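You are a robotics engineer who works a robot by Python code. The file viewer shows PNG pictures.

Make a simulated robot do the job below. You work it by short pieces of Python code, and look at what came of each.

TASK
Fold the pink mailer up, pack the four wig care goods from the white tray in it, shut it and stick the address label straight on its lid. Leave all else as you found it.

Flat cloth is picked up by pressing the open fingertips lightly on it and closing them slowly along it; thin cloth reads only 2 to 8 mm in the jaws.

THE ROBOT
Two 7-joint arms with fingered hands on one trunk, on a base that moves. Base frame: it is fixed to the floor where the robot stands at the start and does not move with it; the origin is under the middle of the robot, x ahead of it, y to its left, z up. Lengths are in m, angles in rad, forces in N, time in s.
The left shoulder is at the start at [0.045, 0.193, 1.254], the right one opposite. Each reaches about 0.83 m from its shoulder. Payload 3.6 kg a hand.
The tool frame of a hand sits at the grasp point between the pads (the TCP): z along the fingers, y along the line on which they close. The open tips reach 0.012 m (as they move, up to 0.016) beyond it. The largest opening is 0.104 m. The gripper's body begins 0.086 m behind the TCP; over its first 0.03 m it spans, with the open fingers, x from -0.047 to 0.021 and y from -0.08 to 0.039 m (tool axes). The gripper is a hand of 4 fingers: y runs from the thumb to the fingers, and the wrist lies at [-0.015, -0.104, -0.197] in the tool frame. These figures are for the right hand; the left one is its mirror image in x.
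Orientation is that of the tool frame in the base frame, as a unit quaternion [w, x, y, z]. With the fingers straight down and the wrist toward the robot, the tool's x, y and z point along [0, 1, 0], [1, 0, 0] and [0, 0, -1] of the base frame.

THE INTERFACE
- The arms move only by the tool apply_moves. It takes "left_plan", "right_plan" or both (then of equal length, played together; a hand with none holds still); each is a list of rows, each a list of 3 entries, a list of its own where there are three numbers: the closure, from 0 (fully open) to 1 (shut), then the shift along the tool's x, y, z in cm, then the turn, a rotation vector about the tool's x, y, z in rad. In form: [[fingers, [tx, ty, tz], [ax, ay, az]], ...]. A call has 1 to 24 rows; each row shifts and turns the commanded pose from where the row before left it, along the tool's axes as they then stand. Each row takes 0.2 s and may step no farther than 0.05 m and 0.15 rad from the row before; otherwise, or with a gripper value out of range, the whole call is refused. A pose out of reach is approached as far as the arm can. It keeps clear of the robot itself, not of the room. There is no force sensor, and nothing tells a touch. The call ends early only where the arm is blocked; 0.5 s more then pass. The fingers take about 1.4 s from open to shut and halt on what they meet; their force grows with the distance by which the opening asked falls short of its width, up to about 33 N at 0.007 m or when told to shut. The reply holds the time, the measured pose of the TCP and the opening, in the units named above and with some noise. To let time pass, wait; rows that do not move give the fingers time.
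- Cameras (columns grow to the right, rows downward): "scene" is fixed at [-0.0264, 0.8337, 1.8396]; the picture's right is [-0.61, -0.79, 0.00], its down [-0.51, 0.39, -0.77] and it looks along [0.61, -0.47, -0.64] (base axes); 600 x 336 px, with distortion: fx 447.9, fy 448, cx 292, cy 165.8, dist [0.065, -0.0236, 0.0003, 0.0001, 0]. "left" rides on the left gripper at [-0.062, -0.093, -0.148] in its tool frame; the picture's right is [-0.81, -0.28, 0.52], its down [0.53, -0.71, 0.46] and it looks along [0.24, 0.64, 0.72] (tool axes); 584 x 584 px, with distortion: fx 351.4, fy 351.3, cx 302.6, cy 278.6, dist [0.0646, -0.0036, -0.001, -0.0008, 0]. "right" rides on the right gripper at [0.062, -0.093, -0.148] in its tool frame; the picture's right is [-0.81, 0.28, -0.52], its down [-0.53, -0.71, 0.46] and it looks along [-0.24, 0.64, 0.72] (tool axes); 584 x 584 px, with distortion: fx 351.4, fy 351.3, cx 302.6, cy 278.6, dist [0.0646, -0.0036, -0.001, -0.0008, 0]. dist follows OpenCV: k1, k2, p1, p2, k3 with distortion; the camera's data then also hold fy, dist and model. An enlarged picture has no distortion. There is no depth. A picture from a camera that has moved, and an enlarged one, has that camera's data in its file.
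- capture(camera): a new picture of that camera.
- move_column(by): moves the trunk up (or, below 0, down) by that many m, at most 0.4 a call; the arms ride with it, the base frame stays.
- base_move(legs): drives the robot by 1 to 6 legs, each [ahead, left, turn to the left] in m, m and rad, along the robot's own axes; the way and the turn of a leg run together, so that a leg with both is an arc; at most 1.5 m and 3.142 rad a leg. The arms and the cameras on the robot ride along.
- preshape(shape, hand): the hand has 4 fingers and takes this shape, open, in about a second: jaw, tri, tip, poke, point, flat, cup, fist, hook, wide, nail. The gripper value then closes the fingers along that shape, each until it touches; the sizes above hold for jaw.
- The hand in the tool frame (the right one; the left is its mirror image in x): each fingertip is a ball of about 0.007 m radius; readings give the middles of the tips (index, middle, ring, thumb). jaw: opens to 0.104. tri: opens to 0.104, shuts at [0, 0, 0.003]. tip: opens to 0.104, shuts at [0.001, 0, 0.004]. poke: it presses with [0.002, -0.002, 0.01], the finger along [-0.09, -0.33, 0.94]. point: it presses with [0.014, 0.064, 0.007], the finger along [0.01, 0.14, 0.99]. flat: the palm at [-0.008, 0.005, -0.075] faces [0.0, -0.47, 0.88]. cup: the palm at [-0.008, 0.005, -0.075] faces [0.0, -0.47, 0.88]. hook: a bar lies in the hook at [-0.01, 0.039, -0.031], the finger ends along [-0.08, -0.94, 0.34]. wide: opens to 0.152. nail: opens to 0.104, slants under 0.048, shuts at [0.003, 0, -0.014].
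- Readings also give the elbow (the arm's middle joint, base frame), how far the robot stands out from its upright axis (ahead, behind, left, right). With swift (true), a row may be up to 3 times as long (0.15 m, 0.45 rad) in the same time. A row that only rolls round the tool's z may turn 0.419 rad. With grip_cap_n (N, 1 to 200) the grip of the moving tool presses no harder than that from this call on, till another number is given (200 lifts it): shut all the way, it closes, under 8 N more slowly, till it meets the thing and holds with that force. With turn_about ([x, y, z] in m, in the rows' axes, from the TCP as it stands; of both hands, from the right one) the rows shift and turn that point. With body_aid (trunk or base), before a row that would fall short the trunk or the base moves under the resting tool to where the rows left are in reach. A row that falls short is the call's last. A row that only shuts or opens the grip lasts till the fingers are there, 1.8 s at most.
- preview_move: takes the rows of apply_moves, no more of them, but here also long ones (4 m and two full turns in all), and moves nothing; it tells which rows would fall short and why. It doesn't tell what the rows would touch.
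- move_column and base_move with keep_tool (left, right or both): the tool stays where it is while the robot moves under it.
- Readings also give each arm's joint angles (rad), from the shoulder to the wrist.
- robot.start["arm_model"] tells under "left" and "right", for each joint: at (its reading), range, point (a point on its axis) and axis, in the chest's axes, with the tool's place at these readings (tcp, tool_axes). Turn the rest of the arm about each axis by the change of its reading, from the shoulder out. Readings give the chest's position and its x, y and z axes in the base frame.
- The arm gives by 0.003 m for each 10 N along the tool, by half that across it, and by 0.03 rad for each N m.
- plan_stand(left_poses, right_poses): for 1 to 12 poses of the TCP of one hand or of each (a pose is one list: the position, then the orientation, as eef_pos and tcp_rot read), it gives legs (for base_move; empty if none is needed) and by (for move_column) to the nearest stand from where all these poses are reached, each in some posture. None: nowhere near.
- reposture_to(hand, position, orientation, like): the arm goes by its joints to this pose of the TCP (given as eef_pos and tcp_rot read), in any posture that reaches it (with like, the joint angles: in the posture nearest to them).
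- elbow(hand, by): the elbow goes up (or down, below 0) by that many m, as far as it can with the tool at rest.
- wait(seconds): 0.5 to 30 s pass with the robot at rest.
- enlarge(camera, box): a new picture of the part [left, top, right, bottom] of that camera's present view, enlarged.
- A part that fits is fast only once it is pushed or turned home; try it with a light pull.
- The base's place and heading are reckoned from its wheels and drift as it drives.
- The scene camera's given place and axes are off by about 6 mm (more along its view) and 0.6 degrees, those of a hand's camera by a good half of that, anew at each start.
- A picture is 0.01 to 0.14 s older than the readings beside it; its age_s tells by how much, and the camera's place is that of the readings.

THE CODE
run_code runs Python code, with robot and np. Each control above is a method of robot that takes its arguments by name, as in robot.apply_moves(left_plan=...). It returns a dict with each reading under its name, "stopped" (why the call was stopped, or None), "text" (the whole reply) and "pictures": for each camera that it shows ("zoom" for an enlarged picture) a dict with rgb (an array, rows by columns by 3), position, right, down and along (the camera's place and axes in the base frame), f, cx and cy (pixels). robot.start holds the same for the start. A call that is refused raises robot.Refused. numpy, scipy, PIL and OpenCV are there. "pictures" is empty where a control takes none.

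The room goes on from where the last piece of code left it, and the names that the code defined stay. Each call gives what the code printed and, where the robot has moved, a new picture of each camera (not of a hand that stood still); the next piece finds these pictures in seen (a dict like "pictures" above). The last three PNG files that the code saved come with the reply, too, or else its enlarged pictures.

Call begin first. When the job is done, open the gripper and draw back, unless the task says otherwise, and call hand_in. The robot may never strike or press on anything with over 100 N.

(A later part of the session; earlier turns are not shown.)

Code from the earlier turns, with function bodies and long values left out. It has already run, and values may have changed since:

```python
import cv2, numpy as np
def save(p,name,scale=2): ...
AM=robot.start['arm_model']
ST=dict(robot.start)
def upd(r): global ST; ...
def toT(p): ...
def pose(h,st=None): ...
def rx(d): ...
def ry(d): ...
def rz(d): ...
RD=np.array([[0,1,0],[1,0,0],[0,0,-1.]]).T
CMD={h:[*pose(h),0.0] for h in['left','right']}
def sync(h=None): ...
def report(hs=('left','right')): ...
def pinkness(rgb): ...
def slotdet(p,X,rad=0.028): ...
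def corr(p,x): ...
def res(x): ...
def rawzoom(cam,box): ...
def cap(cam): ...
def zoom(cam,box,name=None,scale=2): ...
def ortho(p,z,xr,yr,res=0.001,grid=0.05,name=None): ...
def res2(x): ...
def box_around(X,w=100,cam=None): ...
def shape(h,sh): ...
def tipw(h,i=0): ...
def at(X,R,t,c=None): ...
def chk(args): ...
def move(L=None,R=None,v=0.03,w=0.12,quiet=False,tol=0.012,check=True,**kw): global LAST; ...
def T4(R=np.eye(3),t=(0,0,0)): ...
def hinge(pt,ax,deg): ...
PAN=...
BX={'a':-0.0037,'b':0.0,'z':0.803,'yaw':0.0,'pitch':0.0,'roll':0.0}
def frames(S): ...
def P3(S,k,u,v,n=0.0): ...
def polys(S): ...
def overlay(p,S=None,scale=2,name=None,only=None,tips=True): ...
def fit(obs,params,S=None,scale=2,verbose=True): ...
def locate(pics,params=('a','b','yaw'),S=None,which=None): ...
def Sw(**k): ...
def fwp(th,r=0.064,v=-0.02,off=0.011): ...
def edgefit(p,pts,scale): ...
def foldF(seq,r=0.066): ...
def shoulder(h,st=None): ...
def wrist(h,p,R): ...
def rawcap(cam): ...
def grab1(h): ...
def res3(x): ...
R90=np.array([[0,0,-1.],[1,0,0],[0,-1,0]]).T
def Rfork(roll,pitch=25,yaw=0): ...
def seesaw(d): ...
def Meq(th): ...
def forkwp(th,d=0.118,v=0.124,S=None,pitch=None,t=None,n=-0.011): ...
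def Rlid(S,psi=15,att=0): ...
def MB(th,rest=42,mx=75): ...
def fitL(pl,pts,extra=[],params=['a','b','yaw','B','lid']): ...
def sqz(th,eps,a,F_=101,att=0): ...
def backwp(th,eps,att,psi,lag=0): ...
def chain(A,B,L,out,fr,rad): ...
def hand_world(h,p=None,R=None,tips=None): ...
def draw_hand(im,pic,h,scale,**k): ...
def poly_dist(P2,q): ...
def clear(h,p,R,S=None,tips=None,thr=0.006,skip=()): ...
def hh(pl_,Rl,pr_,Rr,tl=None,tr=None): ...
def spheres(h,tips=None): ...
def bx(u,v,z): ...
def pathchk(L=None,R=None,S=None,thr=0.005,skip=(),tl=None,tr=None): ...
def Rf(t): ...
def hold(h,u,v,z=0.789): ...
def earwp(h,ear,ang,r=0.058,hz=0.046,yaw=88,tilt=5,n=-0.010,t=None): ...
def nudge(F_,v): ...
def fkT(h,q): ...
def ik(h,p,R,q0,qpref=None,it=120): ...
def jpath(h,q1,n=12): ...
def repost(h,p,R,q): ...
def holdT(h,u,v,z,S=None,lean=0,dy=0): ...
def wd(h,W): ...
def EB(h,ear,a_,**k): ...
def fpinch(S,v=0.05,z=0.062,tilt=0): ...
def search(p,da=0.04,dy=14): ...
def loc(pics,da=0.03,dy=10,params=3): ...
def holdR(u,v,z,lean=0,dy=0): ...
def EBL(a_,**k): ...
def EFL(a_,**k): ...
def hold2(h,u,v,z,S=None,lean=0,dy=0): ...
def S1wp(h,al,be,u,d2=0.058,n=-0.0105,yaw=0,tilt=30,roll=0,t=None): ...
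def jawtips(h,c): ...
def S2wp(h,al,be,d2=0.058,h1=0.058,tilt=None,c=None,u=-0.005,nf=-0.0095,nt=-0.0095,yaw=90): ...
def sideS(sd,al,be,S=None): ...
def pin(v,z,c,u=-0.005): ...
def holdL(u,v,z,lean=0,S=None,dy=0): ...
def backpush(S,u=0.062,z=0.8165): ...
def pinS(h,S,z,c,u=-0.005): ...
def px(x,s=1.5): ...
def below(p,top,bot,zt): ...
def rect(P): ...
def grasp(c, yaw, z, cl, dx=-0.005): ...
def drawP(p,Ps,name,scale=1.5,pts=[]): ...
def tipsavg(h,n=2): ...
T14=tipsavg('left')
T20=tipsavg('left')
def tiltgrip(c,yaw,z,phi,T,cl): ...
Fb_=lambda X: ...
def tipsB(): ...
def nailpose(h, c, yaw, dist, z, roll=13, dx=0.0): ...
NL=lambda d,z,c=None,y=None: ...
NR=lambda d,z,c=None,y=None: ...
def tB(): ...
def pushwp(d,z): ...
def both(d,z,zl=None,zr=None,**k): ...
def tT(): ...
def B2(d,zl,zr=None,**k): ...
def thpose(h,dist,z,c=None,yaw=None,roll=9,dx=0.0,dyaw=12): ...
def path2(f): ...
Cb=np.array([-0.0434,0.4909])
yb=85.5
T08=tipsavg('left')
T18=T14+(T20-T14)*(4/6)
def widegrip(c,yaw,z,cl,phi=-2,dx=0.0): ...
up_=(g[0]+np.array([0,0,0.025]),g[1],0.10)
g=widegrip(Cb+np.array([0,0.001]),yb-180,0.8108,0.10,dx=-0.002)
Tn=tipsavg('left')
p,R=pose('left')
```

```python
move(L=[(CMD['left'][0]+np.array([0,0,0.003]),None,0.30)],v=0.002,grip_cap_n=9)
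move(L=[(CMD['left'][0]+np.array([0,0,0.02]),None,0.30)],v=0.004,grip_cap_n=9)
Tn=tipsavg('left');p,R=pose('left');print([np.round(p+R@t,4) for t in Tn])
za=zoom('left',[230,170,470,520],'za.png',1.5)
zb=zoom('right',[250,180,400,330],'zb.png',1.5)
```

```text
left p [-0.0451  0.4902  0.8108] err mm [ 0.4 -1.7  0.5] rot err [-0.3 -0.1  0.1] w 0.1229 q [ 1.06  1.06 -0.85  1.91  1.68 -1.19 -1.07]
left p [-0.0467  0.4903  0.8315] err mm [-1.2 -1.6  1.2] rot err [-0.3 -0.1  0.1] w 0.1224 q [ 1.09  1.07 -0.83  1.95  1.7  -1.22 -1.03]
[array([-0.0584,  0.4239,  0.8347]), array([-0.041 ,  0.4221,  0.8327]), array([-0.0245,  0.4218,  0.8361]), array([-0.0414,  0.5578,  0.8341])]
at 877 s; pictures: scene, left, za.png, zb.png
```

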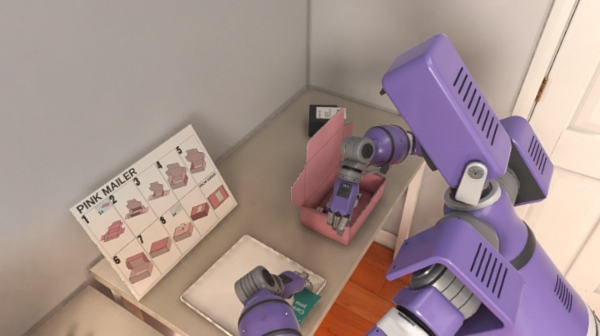

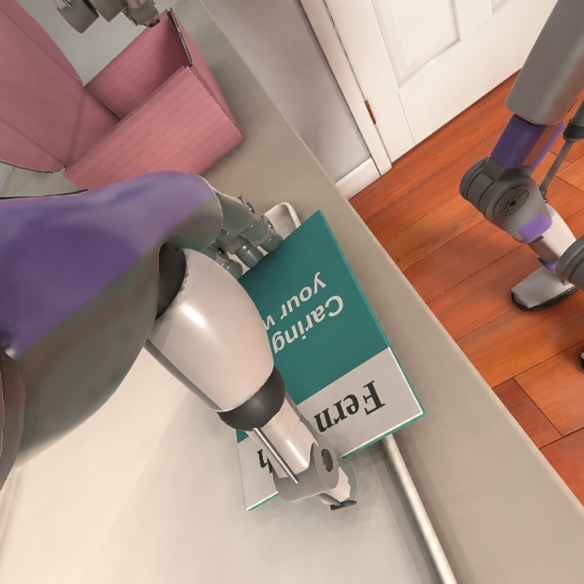

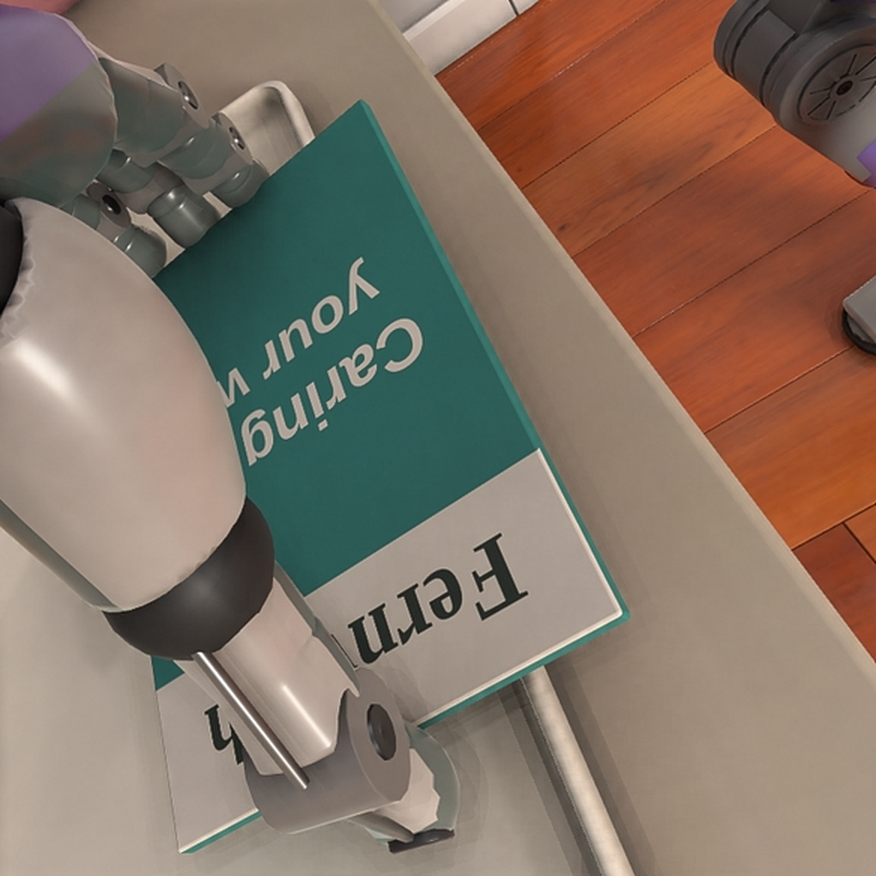

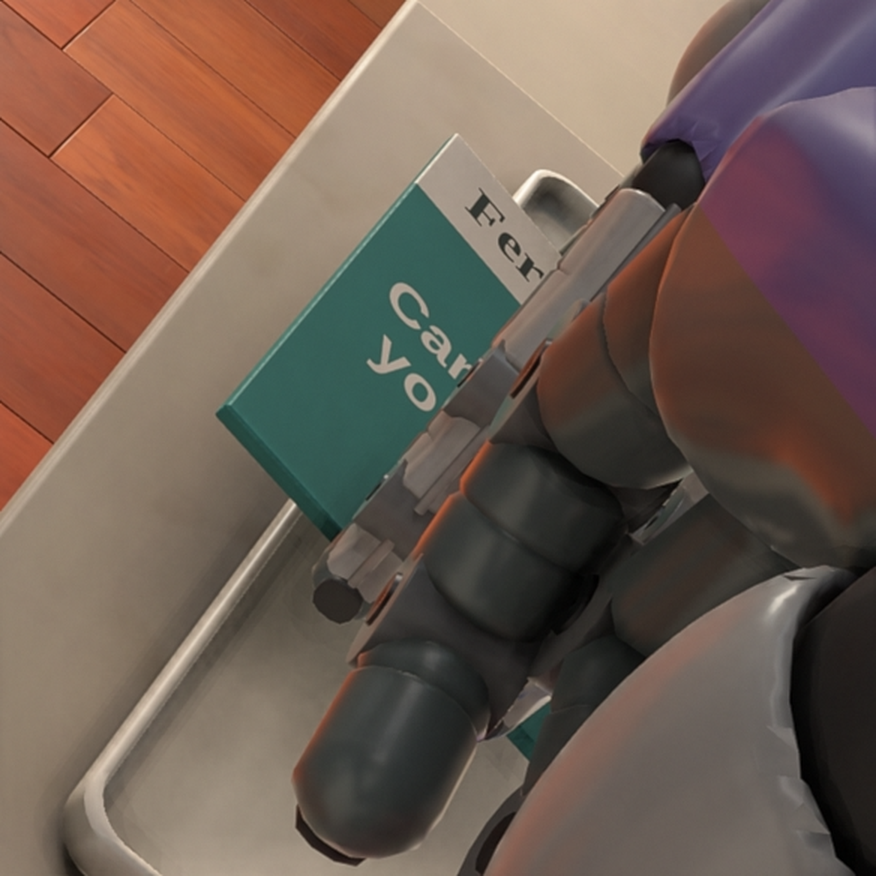

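```python
print(BX)
Rv=rz(40)@RD
move(R=[(np.array([-0.10,0.20,0.97]),CMD['right'][1],0.85),(np.array([-0.12,-0.10,0.98]),Rv,0.85)],
     L=[(np.array([-0.02,0.49,0.85]),None,0.30),(np.array([-0.01,0.44,0.915]),rz(4.3)@CMD['left'][1],0.30)],v=0.025,w=0.08,grip_cap_n=9)
pr=cap('right');save(pr,'r.png',1.5)
```

```text
{'a': np.float64(0.010760402806100817), 'b': np.float64(0.08846564188212651), 'z': 0.8026, 'yaw': np.float64(-0.19179206085441747), 'pitch': 0, 'roll': 0, 'F': 85, 'B': 87, 'lid': 4, 'tuck': 0.0, 'eFL': 90, 'eBL': 90, 'oL': 90, 'sL': 90, 'iL': 90, 'dL': 0, 'eFR': 90, 'eBR': 90, 'oR': 90, 'sR': 90, 'iR': 90, 'dR': 0.0}
left p [-0.0103  0.4387  0.9165] err mm [-0.3 -1.3  1.5] rot err [-0.1 -0.3  0.2] w 0.1217 q [ 1.32  0.92 -0.8   1.97  1.68 -1.37 -0.71]
right p [-0.1177 -0.1025  0.981 ] err mm [ 2.3 -2.5  1. ] rot err [ 0.1 -0.2  0.2] w 0.016 q [ 1.26  2.15 -1.09  2.13  2.41 -0.72 -1.03]
at 881 s; pictures: scene, right, left, r.png
```

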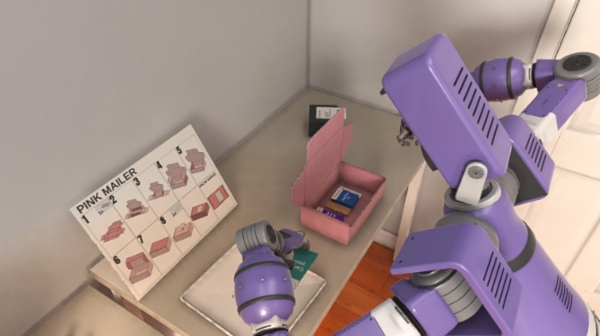

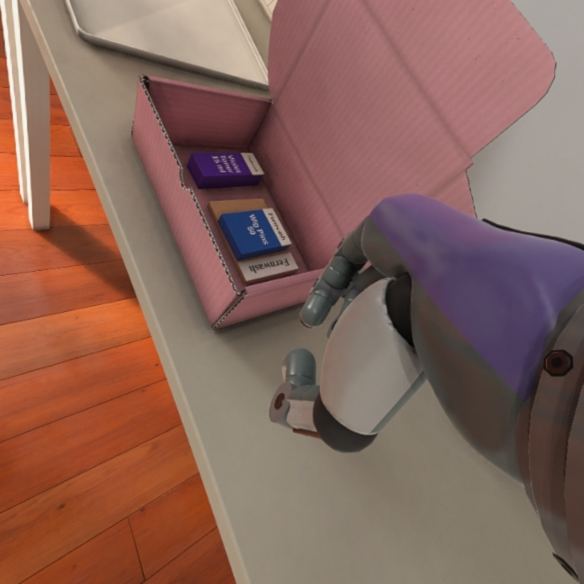

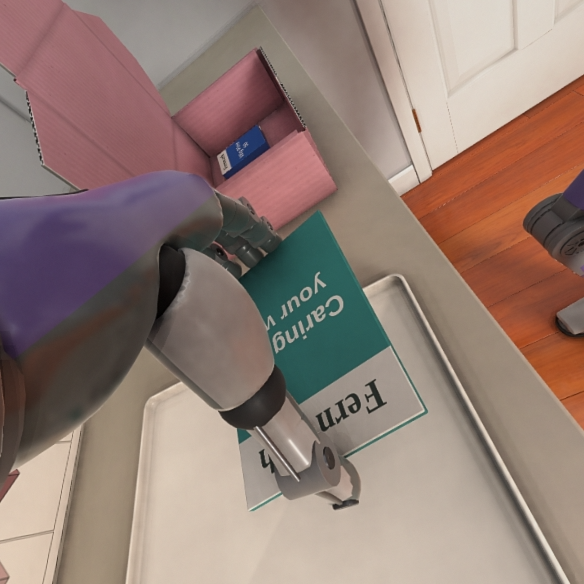

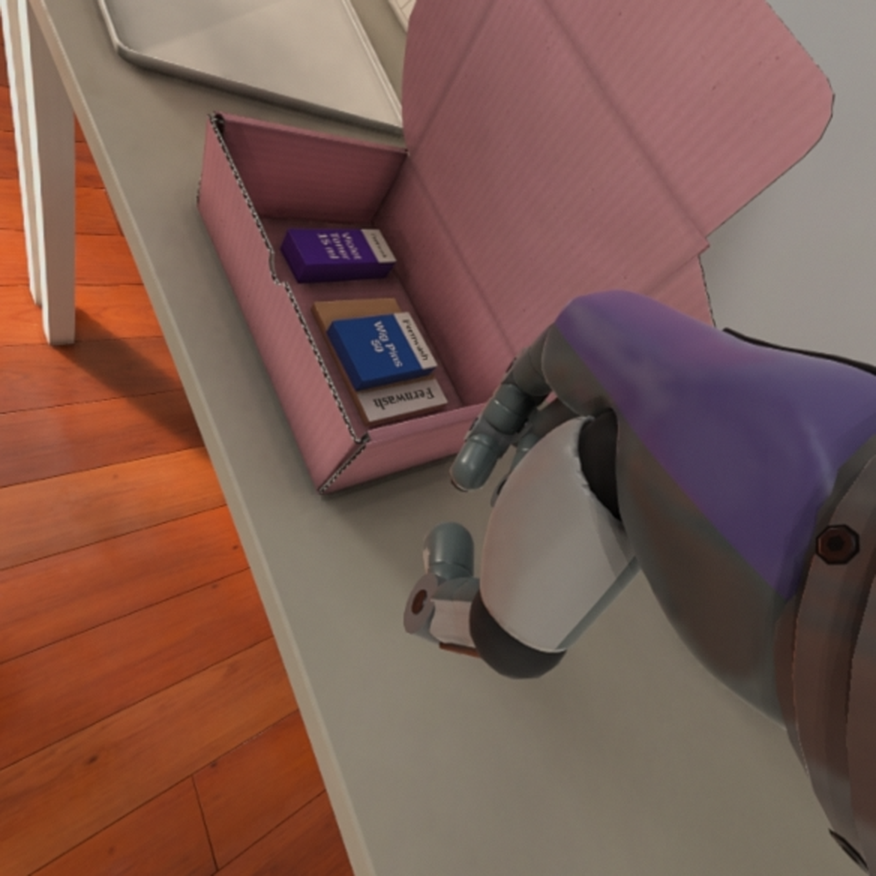

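```python
print(toT(ST['right_elbow']) if 'right_elbow' in ST else [k for k in ST])
Rl=ry(-6.5)@CMD['left'][1]
tg=bx(0.006,0.012,0.0);print(tg)
move(L=[(np.array([0.0,0.30,0.915]),Rl,0.30),(np.array([0.012,0.1005,0.915]),Rl,0.30)],v=0.025,grip_cap_n=9)
pr=cap('right');save(pr,'r.png',1.5)
```

```text
[-0.4577 -0.1631  1.2856]
[0.0168 0.1004 0.    ]
left p [0.0115 0.1005 0.9171] err mm [-0.5 -0.   2.1] rot err [ 0.2 -0.1 -0. ] w 0.1212 q [ 1.58 -0.02 -1.15  1.51  1.12 -1.26 -0.28]
at 884 s; pictures: scene, left, r.png
```

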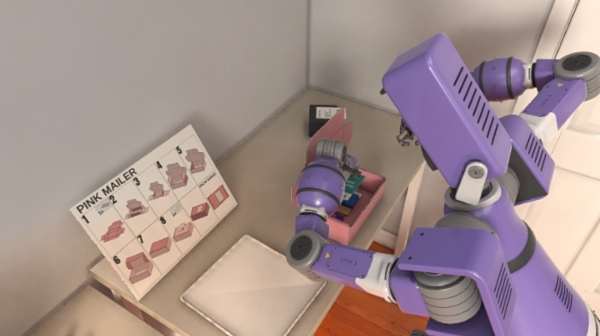

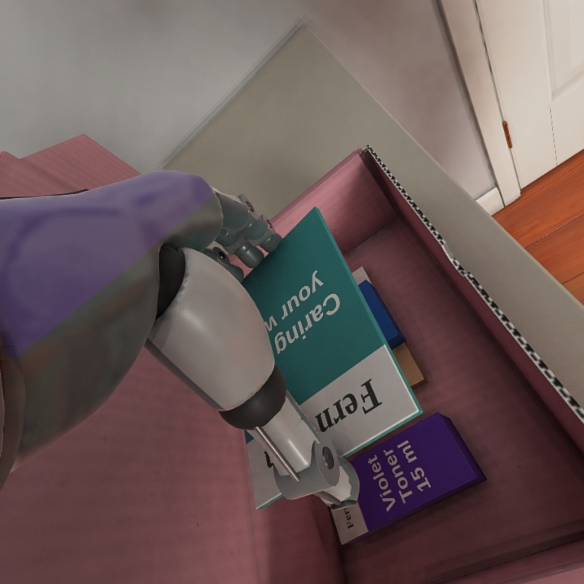

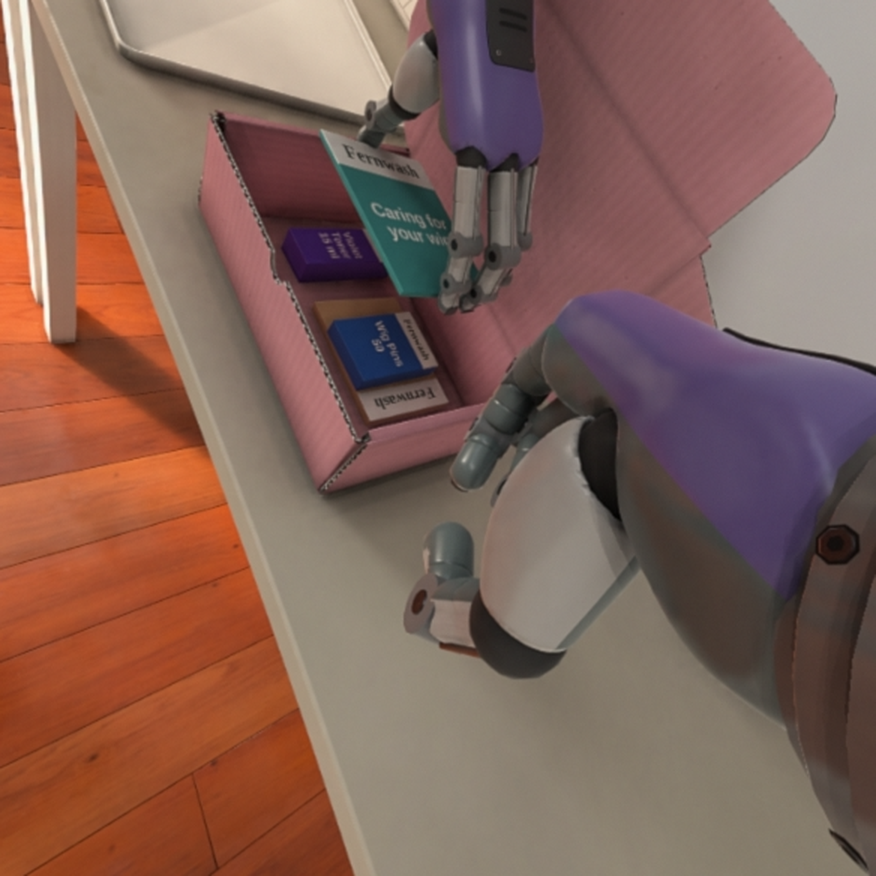

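```python
move(L=[(np.array([0.015,0.1025,0.85]),Rl,0.30)],v=0.02,grip_cap_n=9,quiet=True)
move(L=[(np.array([0.015,0.1025,0.835]),Rl,0.30)],v=0.005,grip_cap_n=9)
pr=cap('right');save(pr,'r0.png',1.5)
move(L=[(None,None,0.11)],grip_cap_n=9)
upd(robot.wait(seconds=0.5))
move(L=[(np.array([0.010,0.1025,0.93]),Rl,0.11)],v=0.02)
pr=cap('right');save(pr,'r.png',1.5)
```

```text
left p [0.0161 0.1009 0.8368] err mm [ 1.1 -1.6  1.8] rot err [ 0.1 -0.3 -0. ] w 0.121 q [ 1.45 -0.   -1.21  1.41  1.05 -1.13 -0.39]
left p [0.0162 0.1012 0.8369] err mm [ 1.2 -1.3  1.9] rot err [ 0.1 -0.3 -0. ] w 0.1351 q [ 1.45 -0.   -1.21  1.41  1.05 -1.13 -0.39]
left p [0.0098 0.102  0.9322] err mm [-0.2 -0.5  2.2] rot err [ 0.1 -0.3 -0. ] w 0.1351 q [ 1.6  -0.01 -1.14  1.53  1.13 -1.29 -0.26]
at 890 s; pictures: scene, left, r0.png, r.png
```

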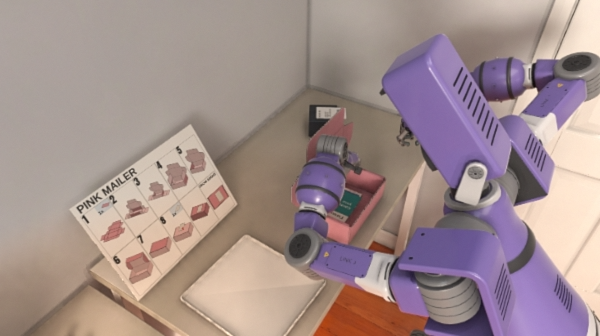

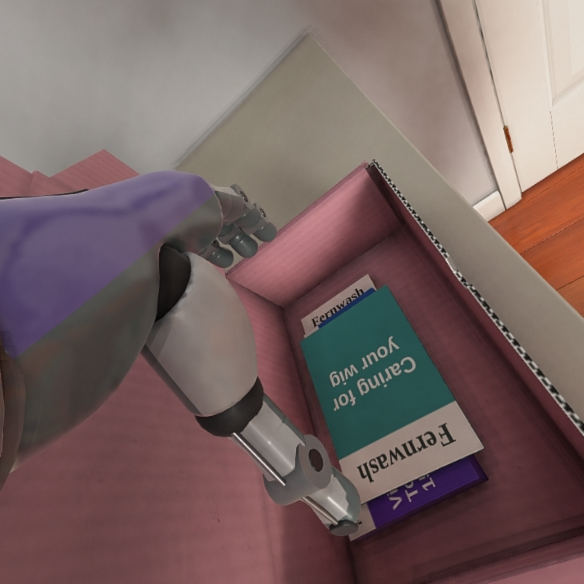

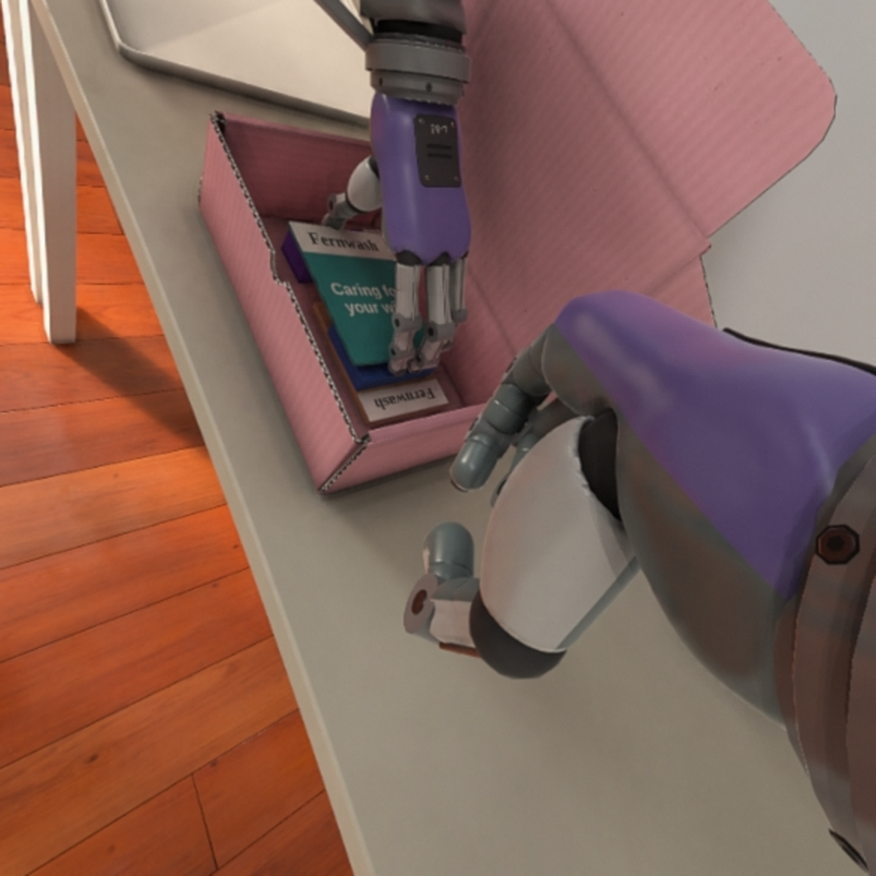

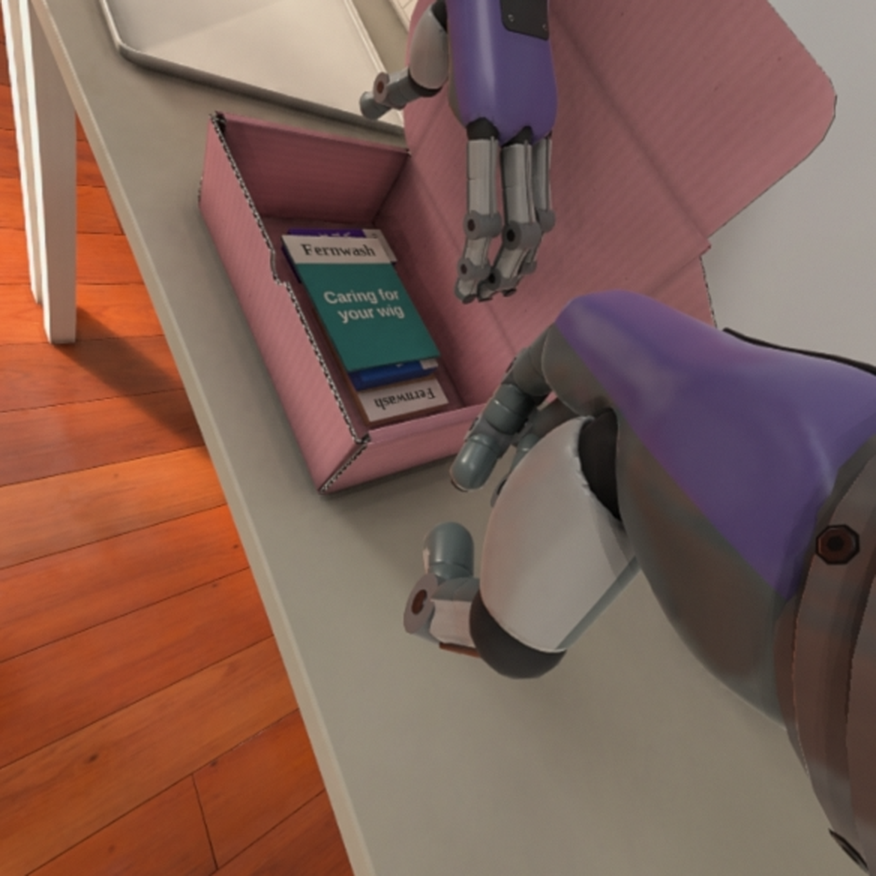

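```python
for k in ['lid','tuck','dL','B','F']:
    if k in PAN: print(k,PAN[k])
print(list(PAN))
print({h:np.round(AM[h]['range'],2).tolist() for h in AM if h in('left','right')})
print(ST['trunk travel left (down, up)'],shoulder('left'),shoulder('right'),R90)
```

```text
lid ('B', (0.1585, 0, 0), (0, -1, 0), [(0.1585, -0.114), (0.1585, 0.114), (0.3115, 0.114), (0.3115, -0.114)])
tuck ('lid', (0.3115, 0, 0), (0, -1, 0), [(0.3115, -0.109), (0.3115, 0.109), (0.3715, 0.109), (0.3825, 0.104), (0.3875, 0.093), (0.3875, -0.093), (0.3825, -0.104), (0.3715, -0.109)])
dL ('lid', (0, 0.114, 0), (1, 0, 0), [(0.1605, 0.114), (0.1645, 0.132), (0.1765, 0.15), (0.1985, 0.17), (0.2265, 0.185), (0.27949999999999997, 0.185), (0.3045, 0.114)])
B ('base', (0.0785, 0, 0), (0, -1, 0), [(0.0785, -0.122), (0.0785, 0.122), (0.1585, 0.122), (0.1585, -0.122)])
F ('base', (-0.0785, 0, 0), (0, 1, 0), [(-0.0785, -0.122), (-0.0785, 0.122), (-0.1585, 0.122), (-0.1585, -0.122)])
['base', 'F', 'B', 'lid', 'tuck', 'eFL', 'eBL', 'oL', 'sL', 'iL', 'dL', 'eFR', 'eBR', 'oR', 'sR', 'iR', 'dR']
{'left': [[-1.15, 2.97], [-0.4, 2.57], [-2.57, 2.57], [0.03, 2.51], [-2.86, 2.86], [-2.01, 2.01], [-3.0, 3.0]], 'right': [[-1.15, 2.97], [-0.4, 2.57], [-2.57, 2.57], [0.03, 2.51], [-2.86, 2.86], [-2.01, 2.01], [-3.0, 3.0]]}
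[-0.4, 0.136] [-0.3626  0.498   1.1657] [-0.3624  0.1128  1.1657] [[ 0.  1.  0.]
 [ 0.  0. -1.]
 [-1.  0.  0.]]
at 890 s; pictures: none, as the robot has not moved
```

```python
move(L=[(np.array([-0.02,0.15,0.97]),None,0.4),(np.array([-0.06,0.50,1.0]),rz(-45)@RD,0.4)],v=0.04,grip_cap_n=200)
shape('left','jaw')
move(R=[(np.array([-0.06,0.10,1.0]),rz(35)@RD,0.85)],v=0.04,grip_cap_n=200)
shape('right','jaw')
print('elbows',toT(ST['left_elbow']),toT(ST['right_elbow']))
upd(robot.elbow(hand='right',by=-0.15));print(toT(ST['right_elbow']));report(['left','right'])
```

```text
left p [-0.0593  0.4991  1.003 ] err mm [ 0.7 -0.9  3. ] rot err [0.1 0.  0. ] w 0.0901 q [ 1.15  1.37 -0.44  2.46  1.5  -1.2   0.22]
right p [-0.0595  0.0965  0.999 ] err mm [ 0.5 -3.5 -1. ] rot err [0.1 0.3 0.3] w 0.016 q [ 0.36  2.57 -0.18  2.5   2.16  0.   -0.03]
elbows [-0.2967  0.8023  1.1216] [-0.2994 -0.0642  1.4195]
[-0.2994 -0.0642  1.4195]
left p [-0.0596  0.4987  1.0025] err mm [ 0.4 -1.3  2.5] rot err [0.1 0.  0. ] w 0.104 q [ 1.15  1.37 -0.45  2.46  1.5  -1.2   0.23]
right p [-0.0584  0.0975  1.0002] err mm [ 1.6 -2.5  0.2] rot err [0.1 0.1 0.3] w 0.1016 q [ 0.36  2.57 -0.18  2.5   2.16  0.   -0.03]
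at 897 s; pictures: scene, right, left
```

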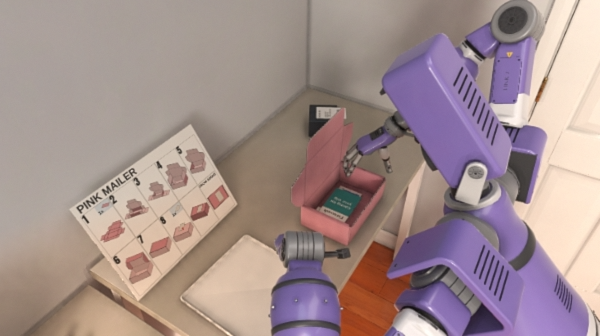

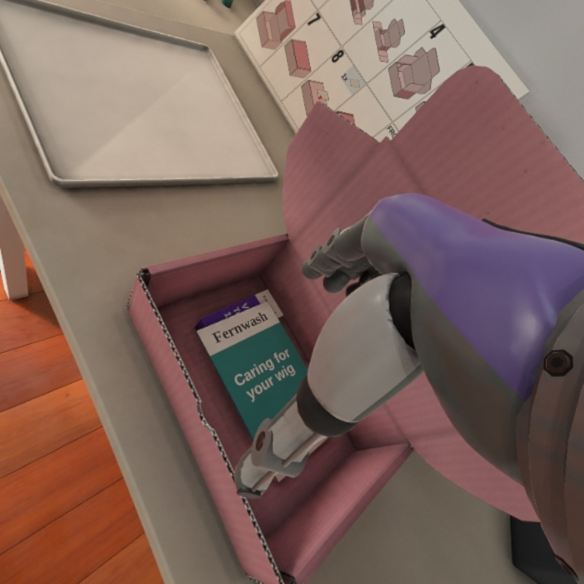

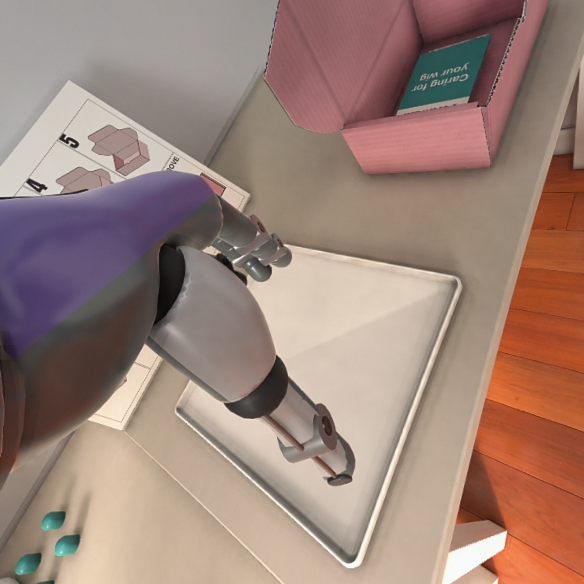

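```python
upd(robot.base_move(legs=[[-0.12,0,0]],keep_tool='both'));sync()
report(['left','right']);print('elbows',toT(ST['left_elbow']),toT(ST['right_elbow']),shoulder('right'),ST['stopped'])
r=upd(robot.elbow(hand='right',by=-0.3));print(toT(ST['right_elbow']));report(['right']);print(r['text'][:300])
```

```text
left p [-0.0596  0.4987  1.0025] err mm [0. 0. 0.] rot err [0. 0. 0.] w 0.104 q [ 1.15  1.37 -0.45  2.46  1.5  -1.2   0.23]
right p [-0.0584  0.0975  1.0002] err mm [0. 0. 0.] rot err [0. 0. 0.] w 0.1016 q [ 0.36  2.57 -0.18  2.5   2.16  0.   -0.03]
elbows [-0.2967  0.8023  1.1216] [-0.2994 -0.0642  1.4195] [-0.3626  0.1134  1.1658] None
[-0.2994 -0.0642  1.4195]
right p [-0.0584  0.0975  1.0002] err mm [0. 0. 0.] rot err [0. 0. 0.] w 0.1016 q [ 0.36  2.57 -0.18  2.5   2.16  0.   -0.03]
clock: 899.4
left_eef_pos: [0.4657, 0.4442, 1.0025]
left_tcp_rot: [-0.001, 0.839, 0.545, 0.0]
left_width: 0.104
left_shape: jaw
left_fingertips: [[-0.0053, 0.0587, 0.0031], [0.0105, 0.0596, 0.0036], [0.0281, 0.0605, 0.0004], [-0.0001, -0.06, 0.0021]]
left_joint angles: [1.148, 1.37, -0.447, 2.461, 1
at 899 s; pictures: scene
```

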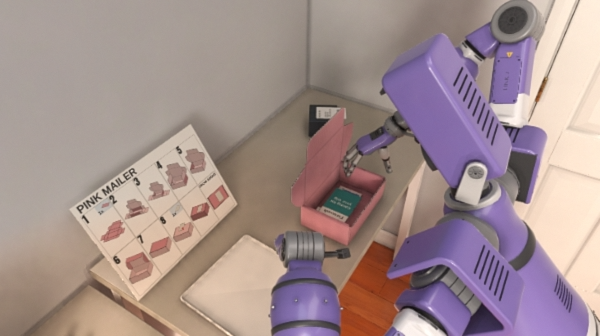

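```python
r=upd(robot.base_move(legs=[[-0.125,0,0]]));sync()
report(['left','right']);print(shoulder('right'),ST['stopped'])
pt=np.array([-0.08,0.0,1.02]);Rt=rz(20)@ry(-20)@RD
for q0 in ([0.6,0.8,-0.5,2.0,1.5,-1.0,-0.5],[0.3,0.6,0,2.0,1.5,-0.8,0],[1.26,1.5,-1.09,2.13,2.41,-0.72,-1.03]):
    q,e,el=ik('right',pt,Rt,q0);print(np.round(q,2),e,el)
```

```text
left p [-0.1849  0.4986  1.0016] err mm [0. 0. 0.] rot err [0. 0. 0.] w 0.104 q [ 1.15  1.37 -0.45  2.46  1.5  -1.2   0.22]
right p [-0.1845  0.0986  1.0007] err mm [0. 0. 0.] rot err [0. 0. 0.] w 0.1016 q [ 0.36  2.57 -0.18  2.5   2.16  0.   -0.03]
[-0.4876  0.114   1.1671] None
[ 0.55  0.95  0.36  2.23  1.16 -1.26  0.08] 4.360662557957843e-17 [-0.4495 -0.1454  0.9956]
[ 0.47  1.07  0.36  2.23  1.2  -1.13  0.14] 1.8570472335068998e-16 [-0.4637 -0.1647  1.0261]
[ 0.46  2.18 -0.36  2.23  2.78  0.11 -0.83] 2.1121444298235156e-16 [-0.4546 -0.148   1.3356]
at 901 s; pictures: scene, right, left
```

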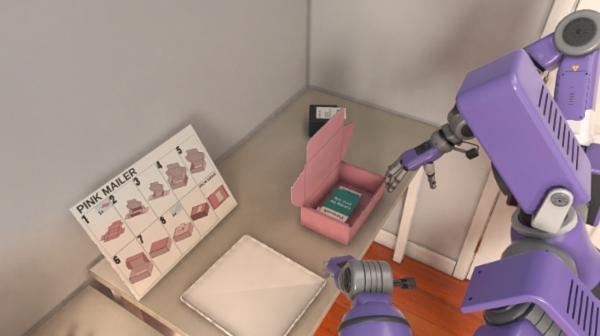

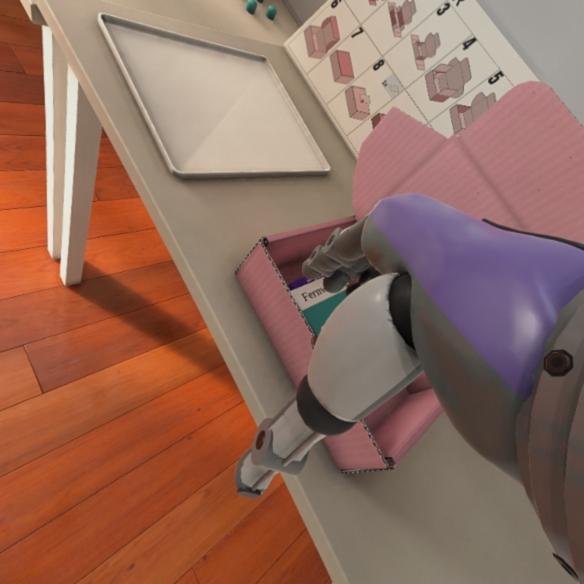

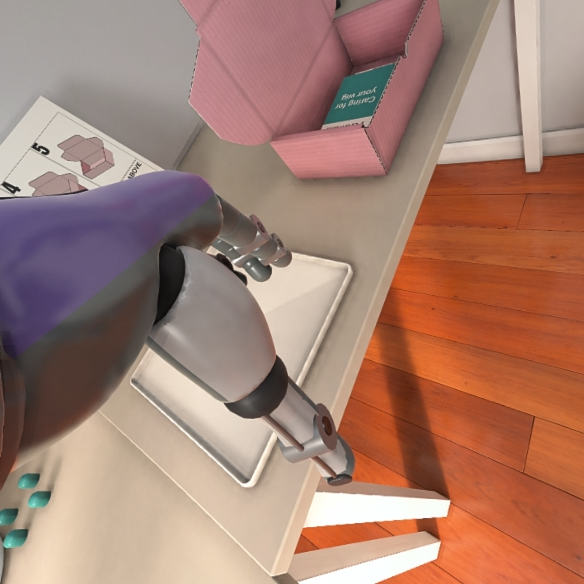

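```python
q,e,el=ik('right',pt,Rt,[0.6,0.8,-0.5,2.0,1.5,-1.0,-0.5])
jpath('right',q,7)
repost('right',pt,Rt,q)
r=upd(robot.base_move(legs=[[0,-0.215,0]]));sync()
report(['left','right']);print(shoulder('left'),shoulder('right'),toT(ST['right_elbow']),ST['stopped'])
```

```text
0.0 tcp [-0.184  0.099  1.001] elbow [-0.42 -0.06  1.42] wrist [-0.26  0.03  1.2 ] [] f0_5-f0_5 301
0.17 tcp [-0.178  0.112  1.009] elbow [-0.44 -0.12  1.37] wrist [-0.25  0.02  1.2 ] [] f0_7-f0_7 284
0.33 tcp [-0.162  0.112  1.02 ] elbow [-0.45 -0.17  1.3 ] wrist [-0.24  0.01  1.2 ] [] f0_5-f0_7 283
0.5 tcp [-0.139  0.098  1.032] elbow [-0.46 -0.19  1.23] wrist [-0.24 -0.01  1.2 ] [] f0_5-f0_7 301
0.67 tcp [-0.112  0.072  1.04 ] elbow [-0.46 -0.2   1.15] wrist [-0.23 -0.03  1.2 ] [] f0_5-f0_7 336
0.83 tcp [-0.091  0.037  1.039] elbow [-0.46 -0.18  1.07] wrist [-0.23 -0.05  1.19] [] f0_5-f0_7 383
1.0 tcp [-0.08 -0.    1.02] elbow [-0.45 -0.15  1.  ] wrist [-0.23 -0.07  1.17] [] f0_5-f0_5 431
right p [-0.0799 -0.0005  1.0205] err mm [0. 0. 0.] rot err [0. 0. 0.] w 0.1016 q [ 0.52  0.99  0.36  2.24  1.17 -1.22  0.1 ]
elbow [-0.4544 -0.1509  1.0067]
left p [-0.1824  0.2854  1.0022] err mm [0. 0. 0.] rot err [0. 0. 0.] w 0.104 q [ 1.15  1.37 -0.46  2.46  1.5  -1.2   0.23]
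right p [-0.0787 -0.2123  1.0198] err mm [0. 0. 0.] rot err [0. 0. 0.] w 0.1016 q [ 0.52  0.99  0.36  2.24  1.17 -1.22  0.1 ]
[-0.4873  0.2865  1.1672] [-0.4868 -0.0987  1.1673] [-0.4503 -0.3643  1.0075] None
at 907 s; pictures: scene, right, left
```

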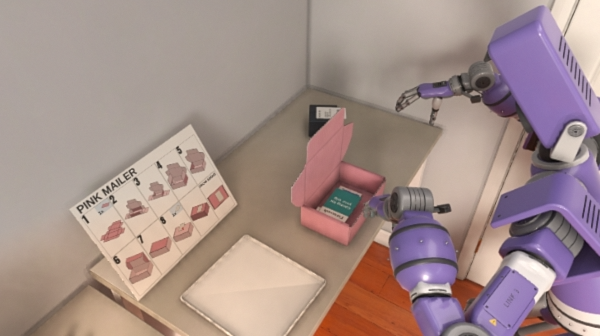

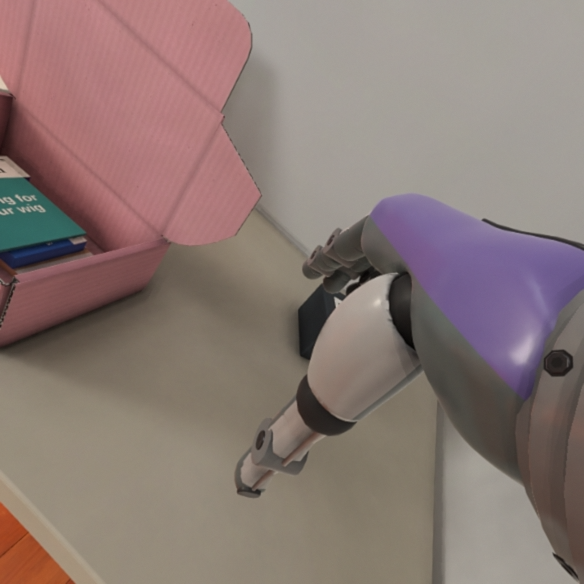

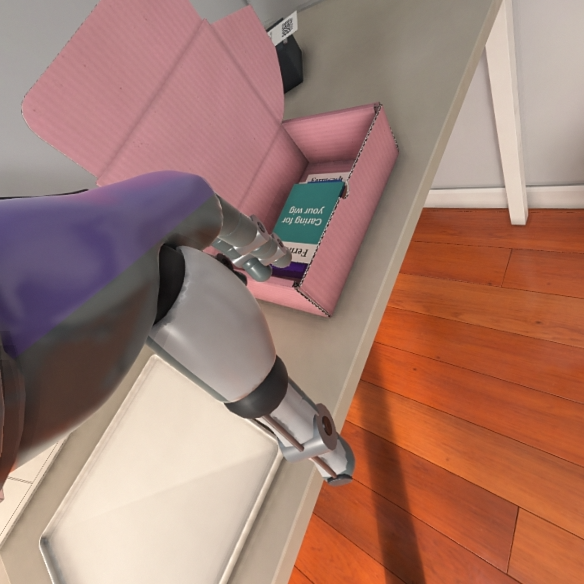

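```python
move(L=[(np.array([-0.08,0.40,1.04]),rz(-30)@ry(-20)@RD,0.0)],R=[(np.array([-0.08,-0.17,1.04]),rz(35)@ry(-20)@RD,0.0)],v=0.04)
pl=cap('left');pr=cap('right');ps=cap('scene')
overlay(pl,BX,1.5,'l.png',only=['base','F','B','lid','tuck','dL','dR']);overlay(pr,BX,1.5,'r.png',only=['base','F','B','lid','tuck','dL','dR']);None
```

```text
left p [-0.081   0.4014  1.0402] err mm [-1.   1.4  0.2] rot err [ 0.1 -0.1 -0. ] w 0.104 q [ 1.06  1.75 -0.59  2.13  1.83 -0.48 -0.17]
right p [-0.0802 -0.1713  1.0398] err mm [-0.2 -1.3 -0.2] rot err [ 0.1  0.3 -0.3] w 0.1016 q [ 0.71  1.05  0.2   2.17  1.41 -1.21 -0.06]
at 909 s; pictures: scene, right, left, l.png, r.png
```

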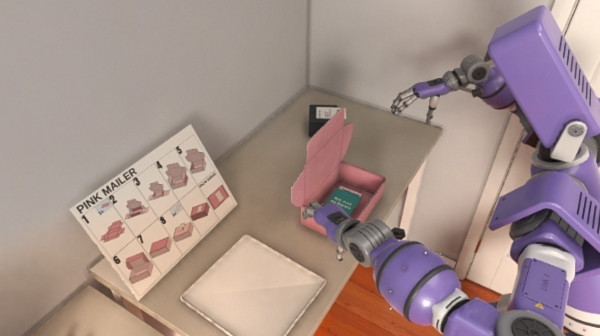

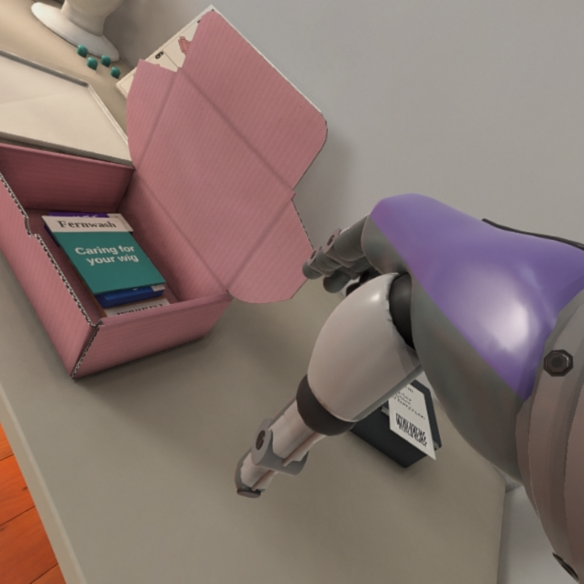

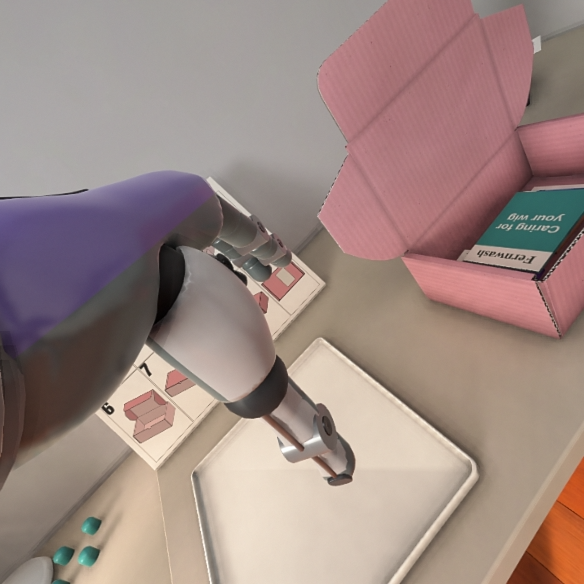

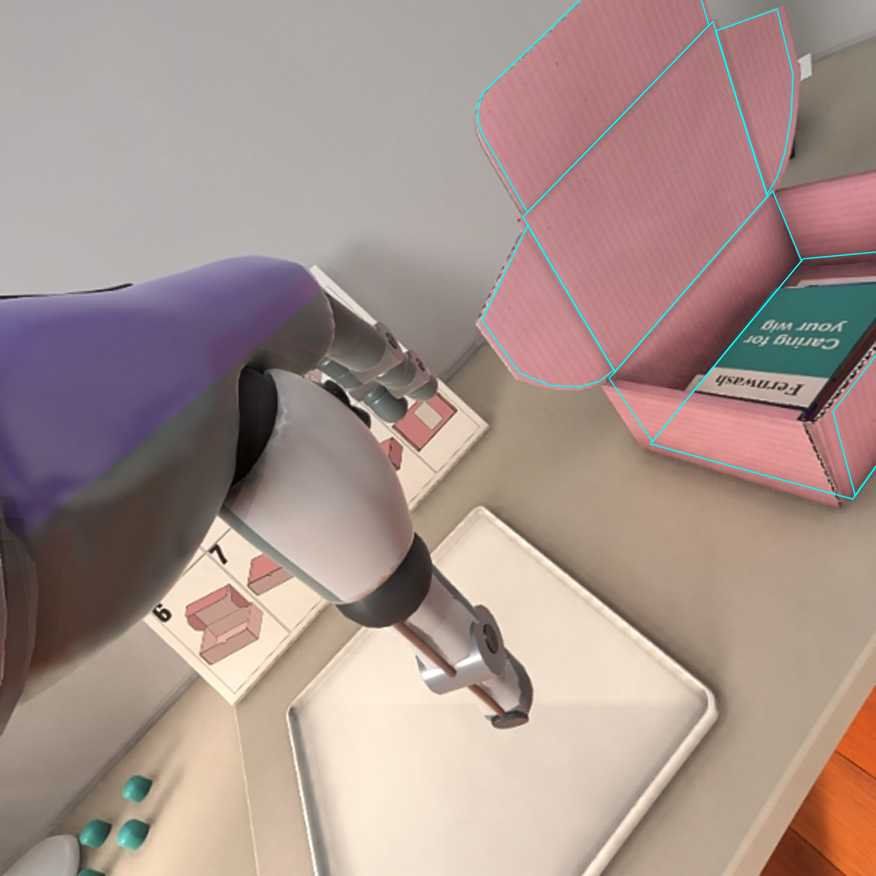

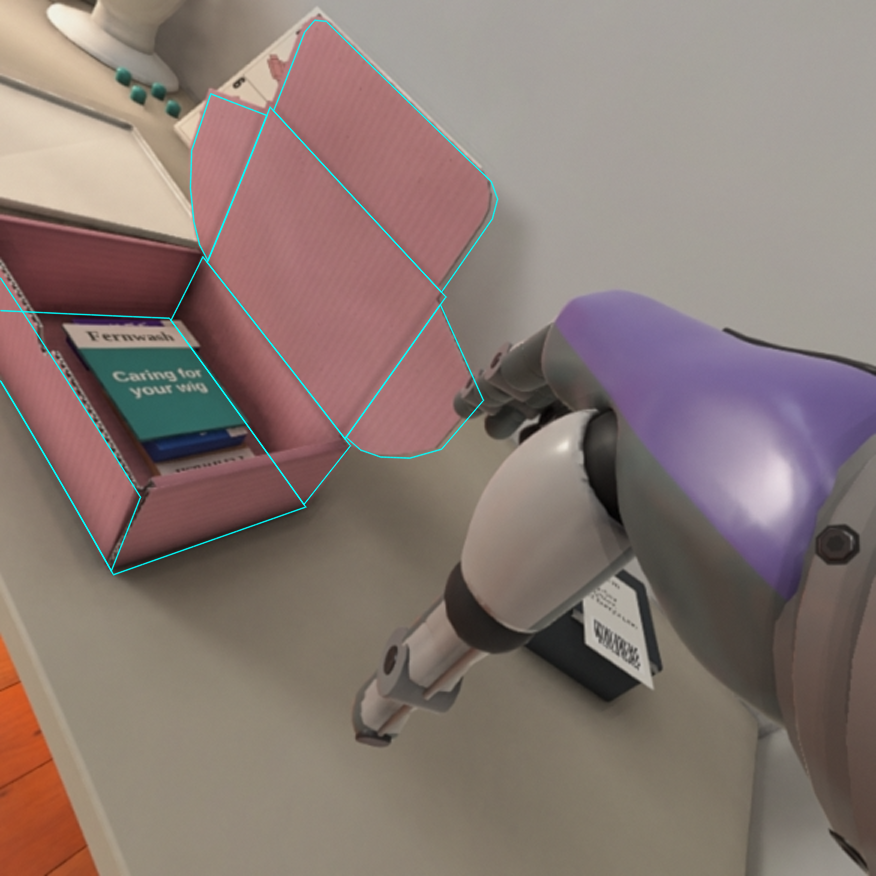

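```python
za=zoom('left',[284,0,584,345],'za.png',1.5)
zb=zoom('right',[0,0,390,390],'zb.png',1.5)
```

```text
at 909 s; pictures: za.png, zb.png
```

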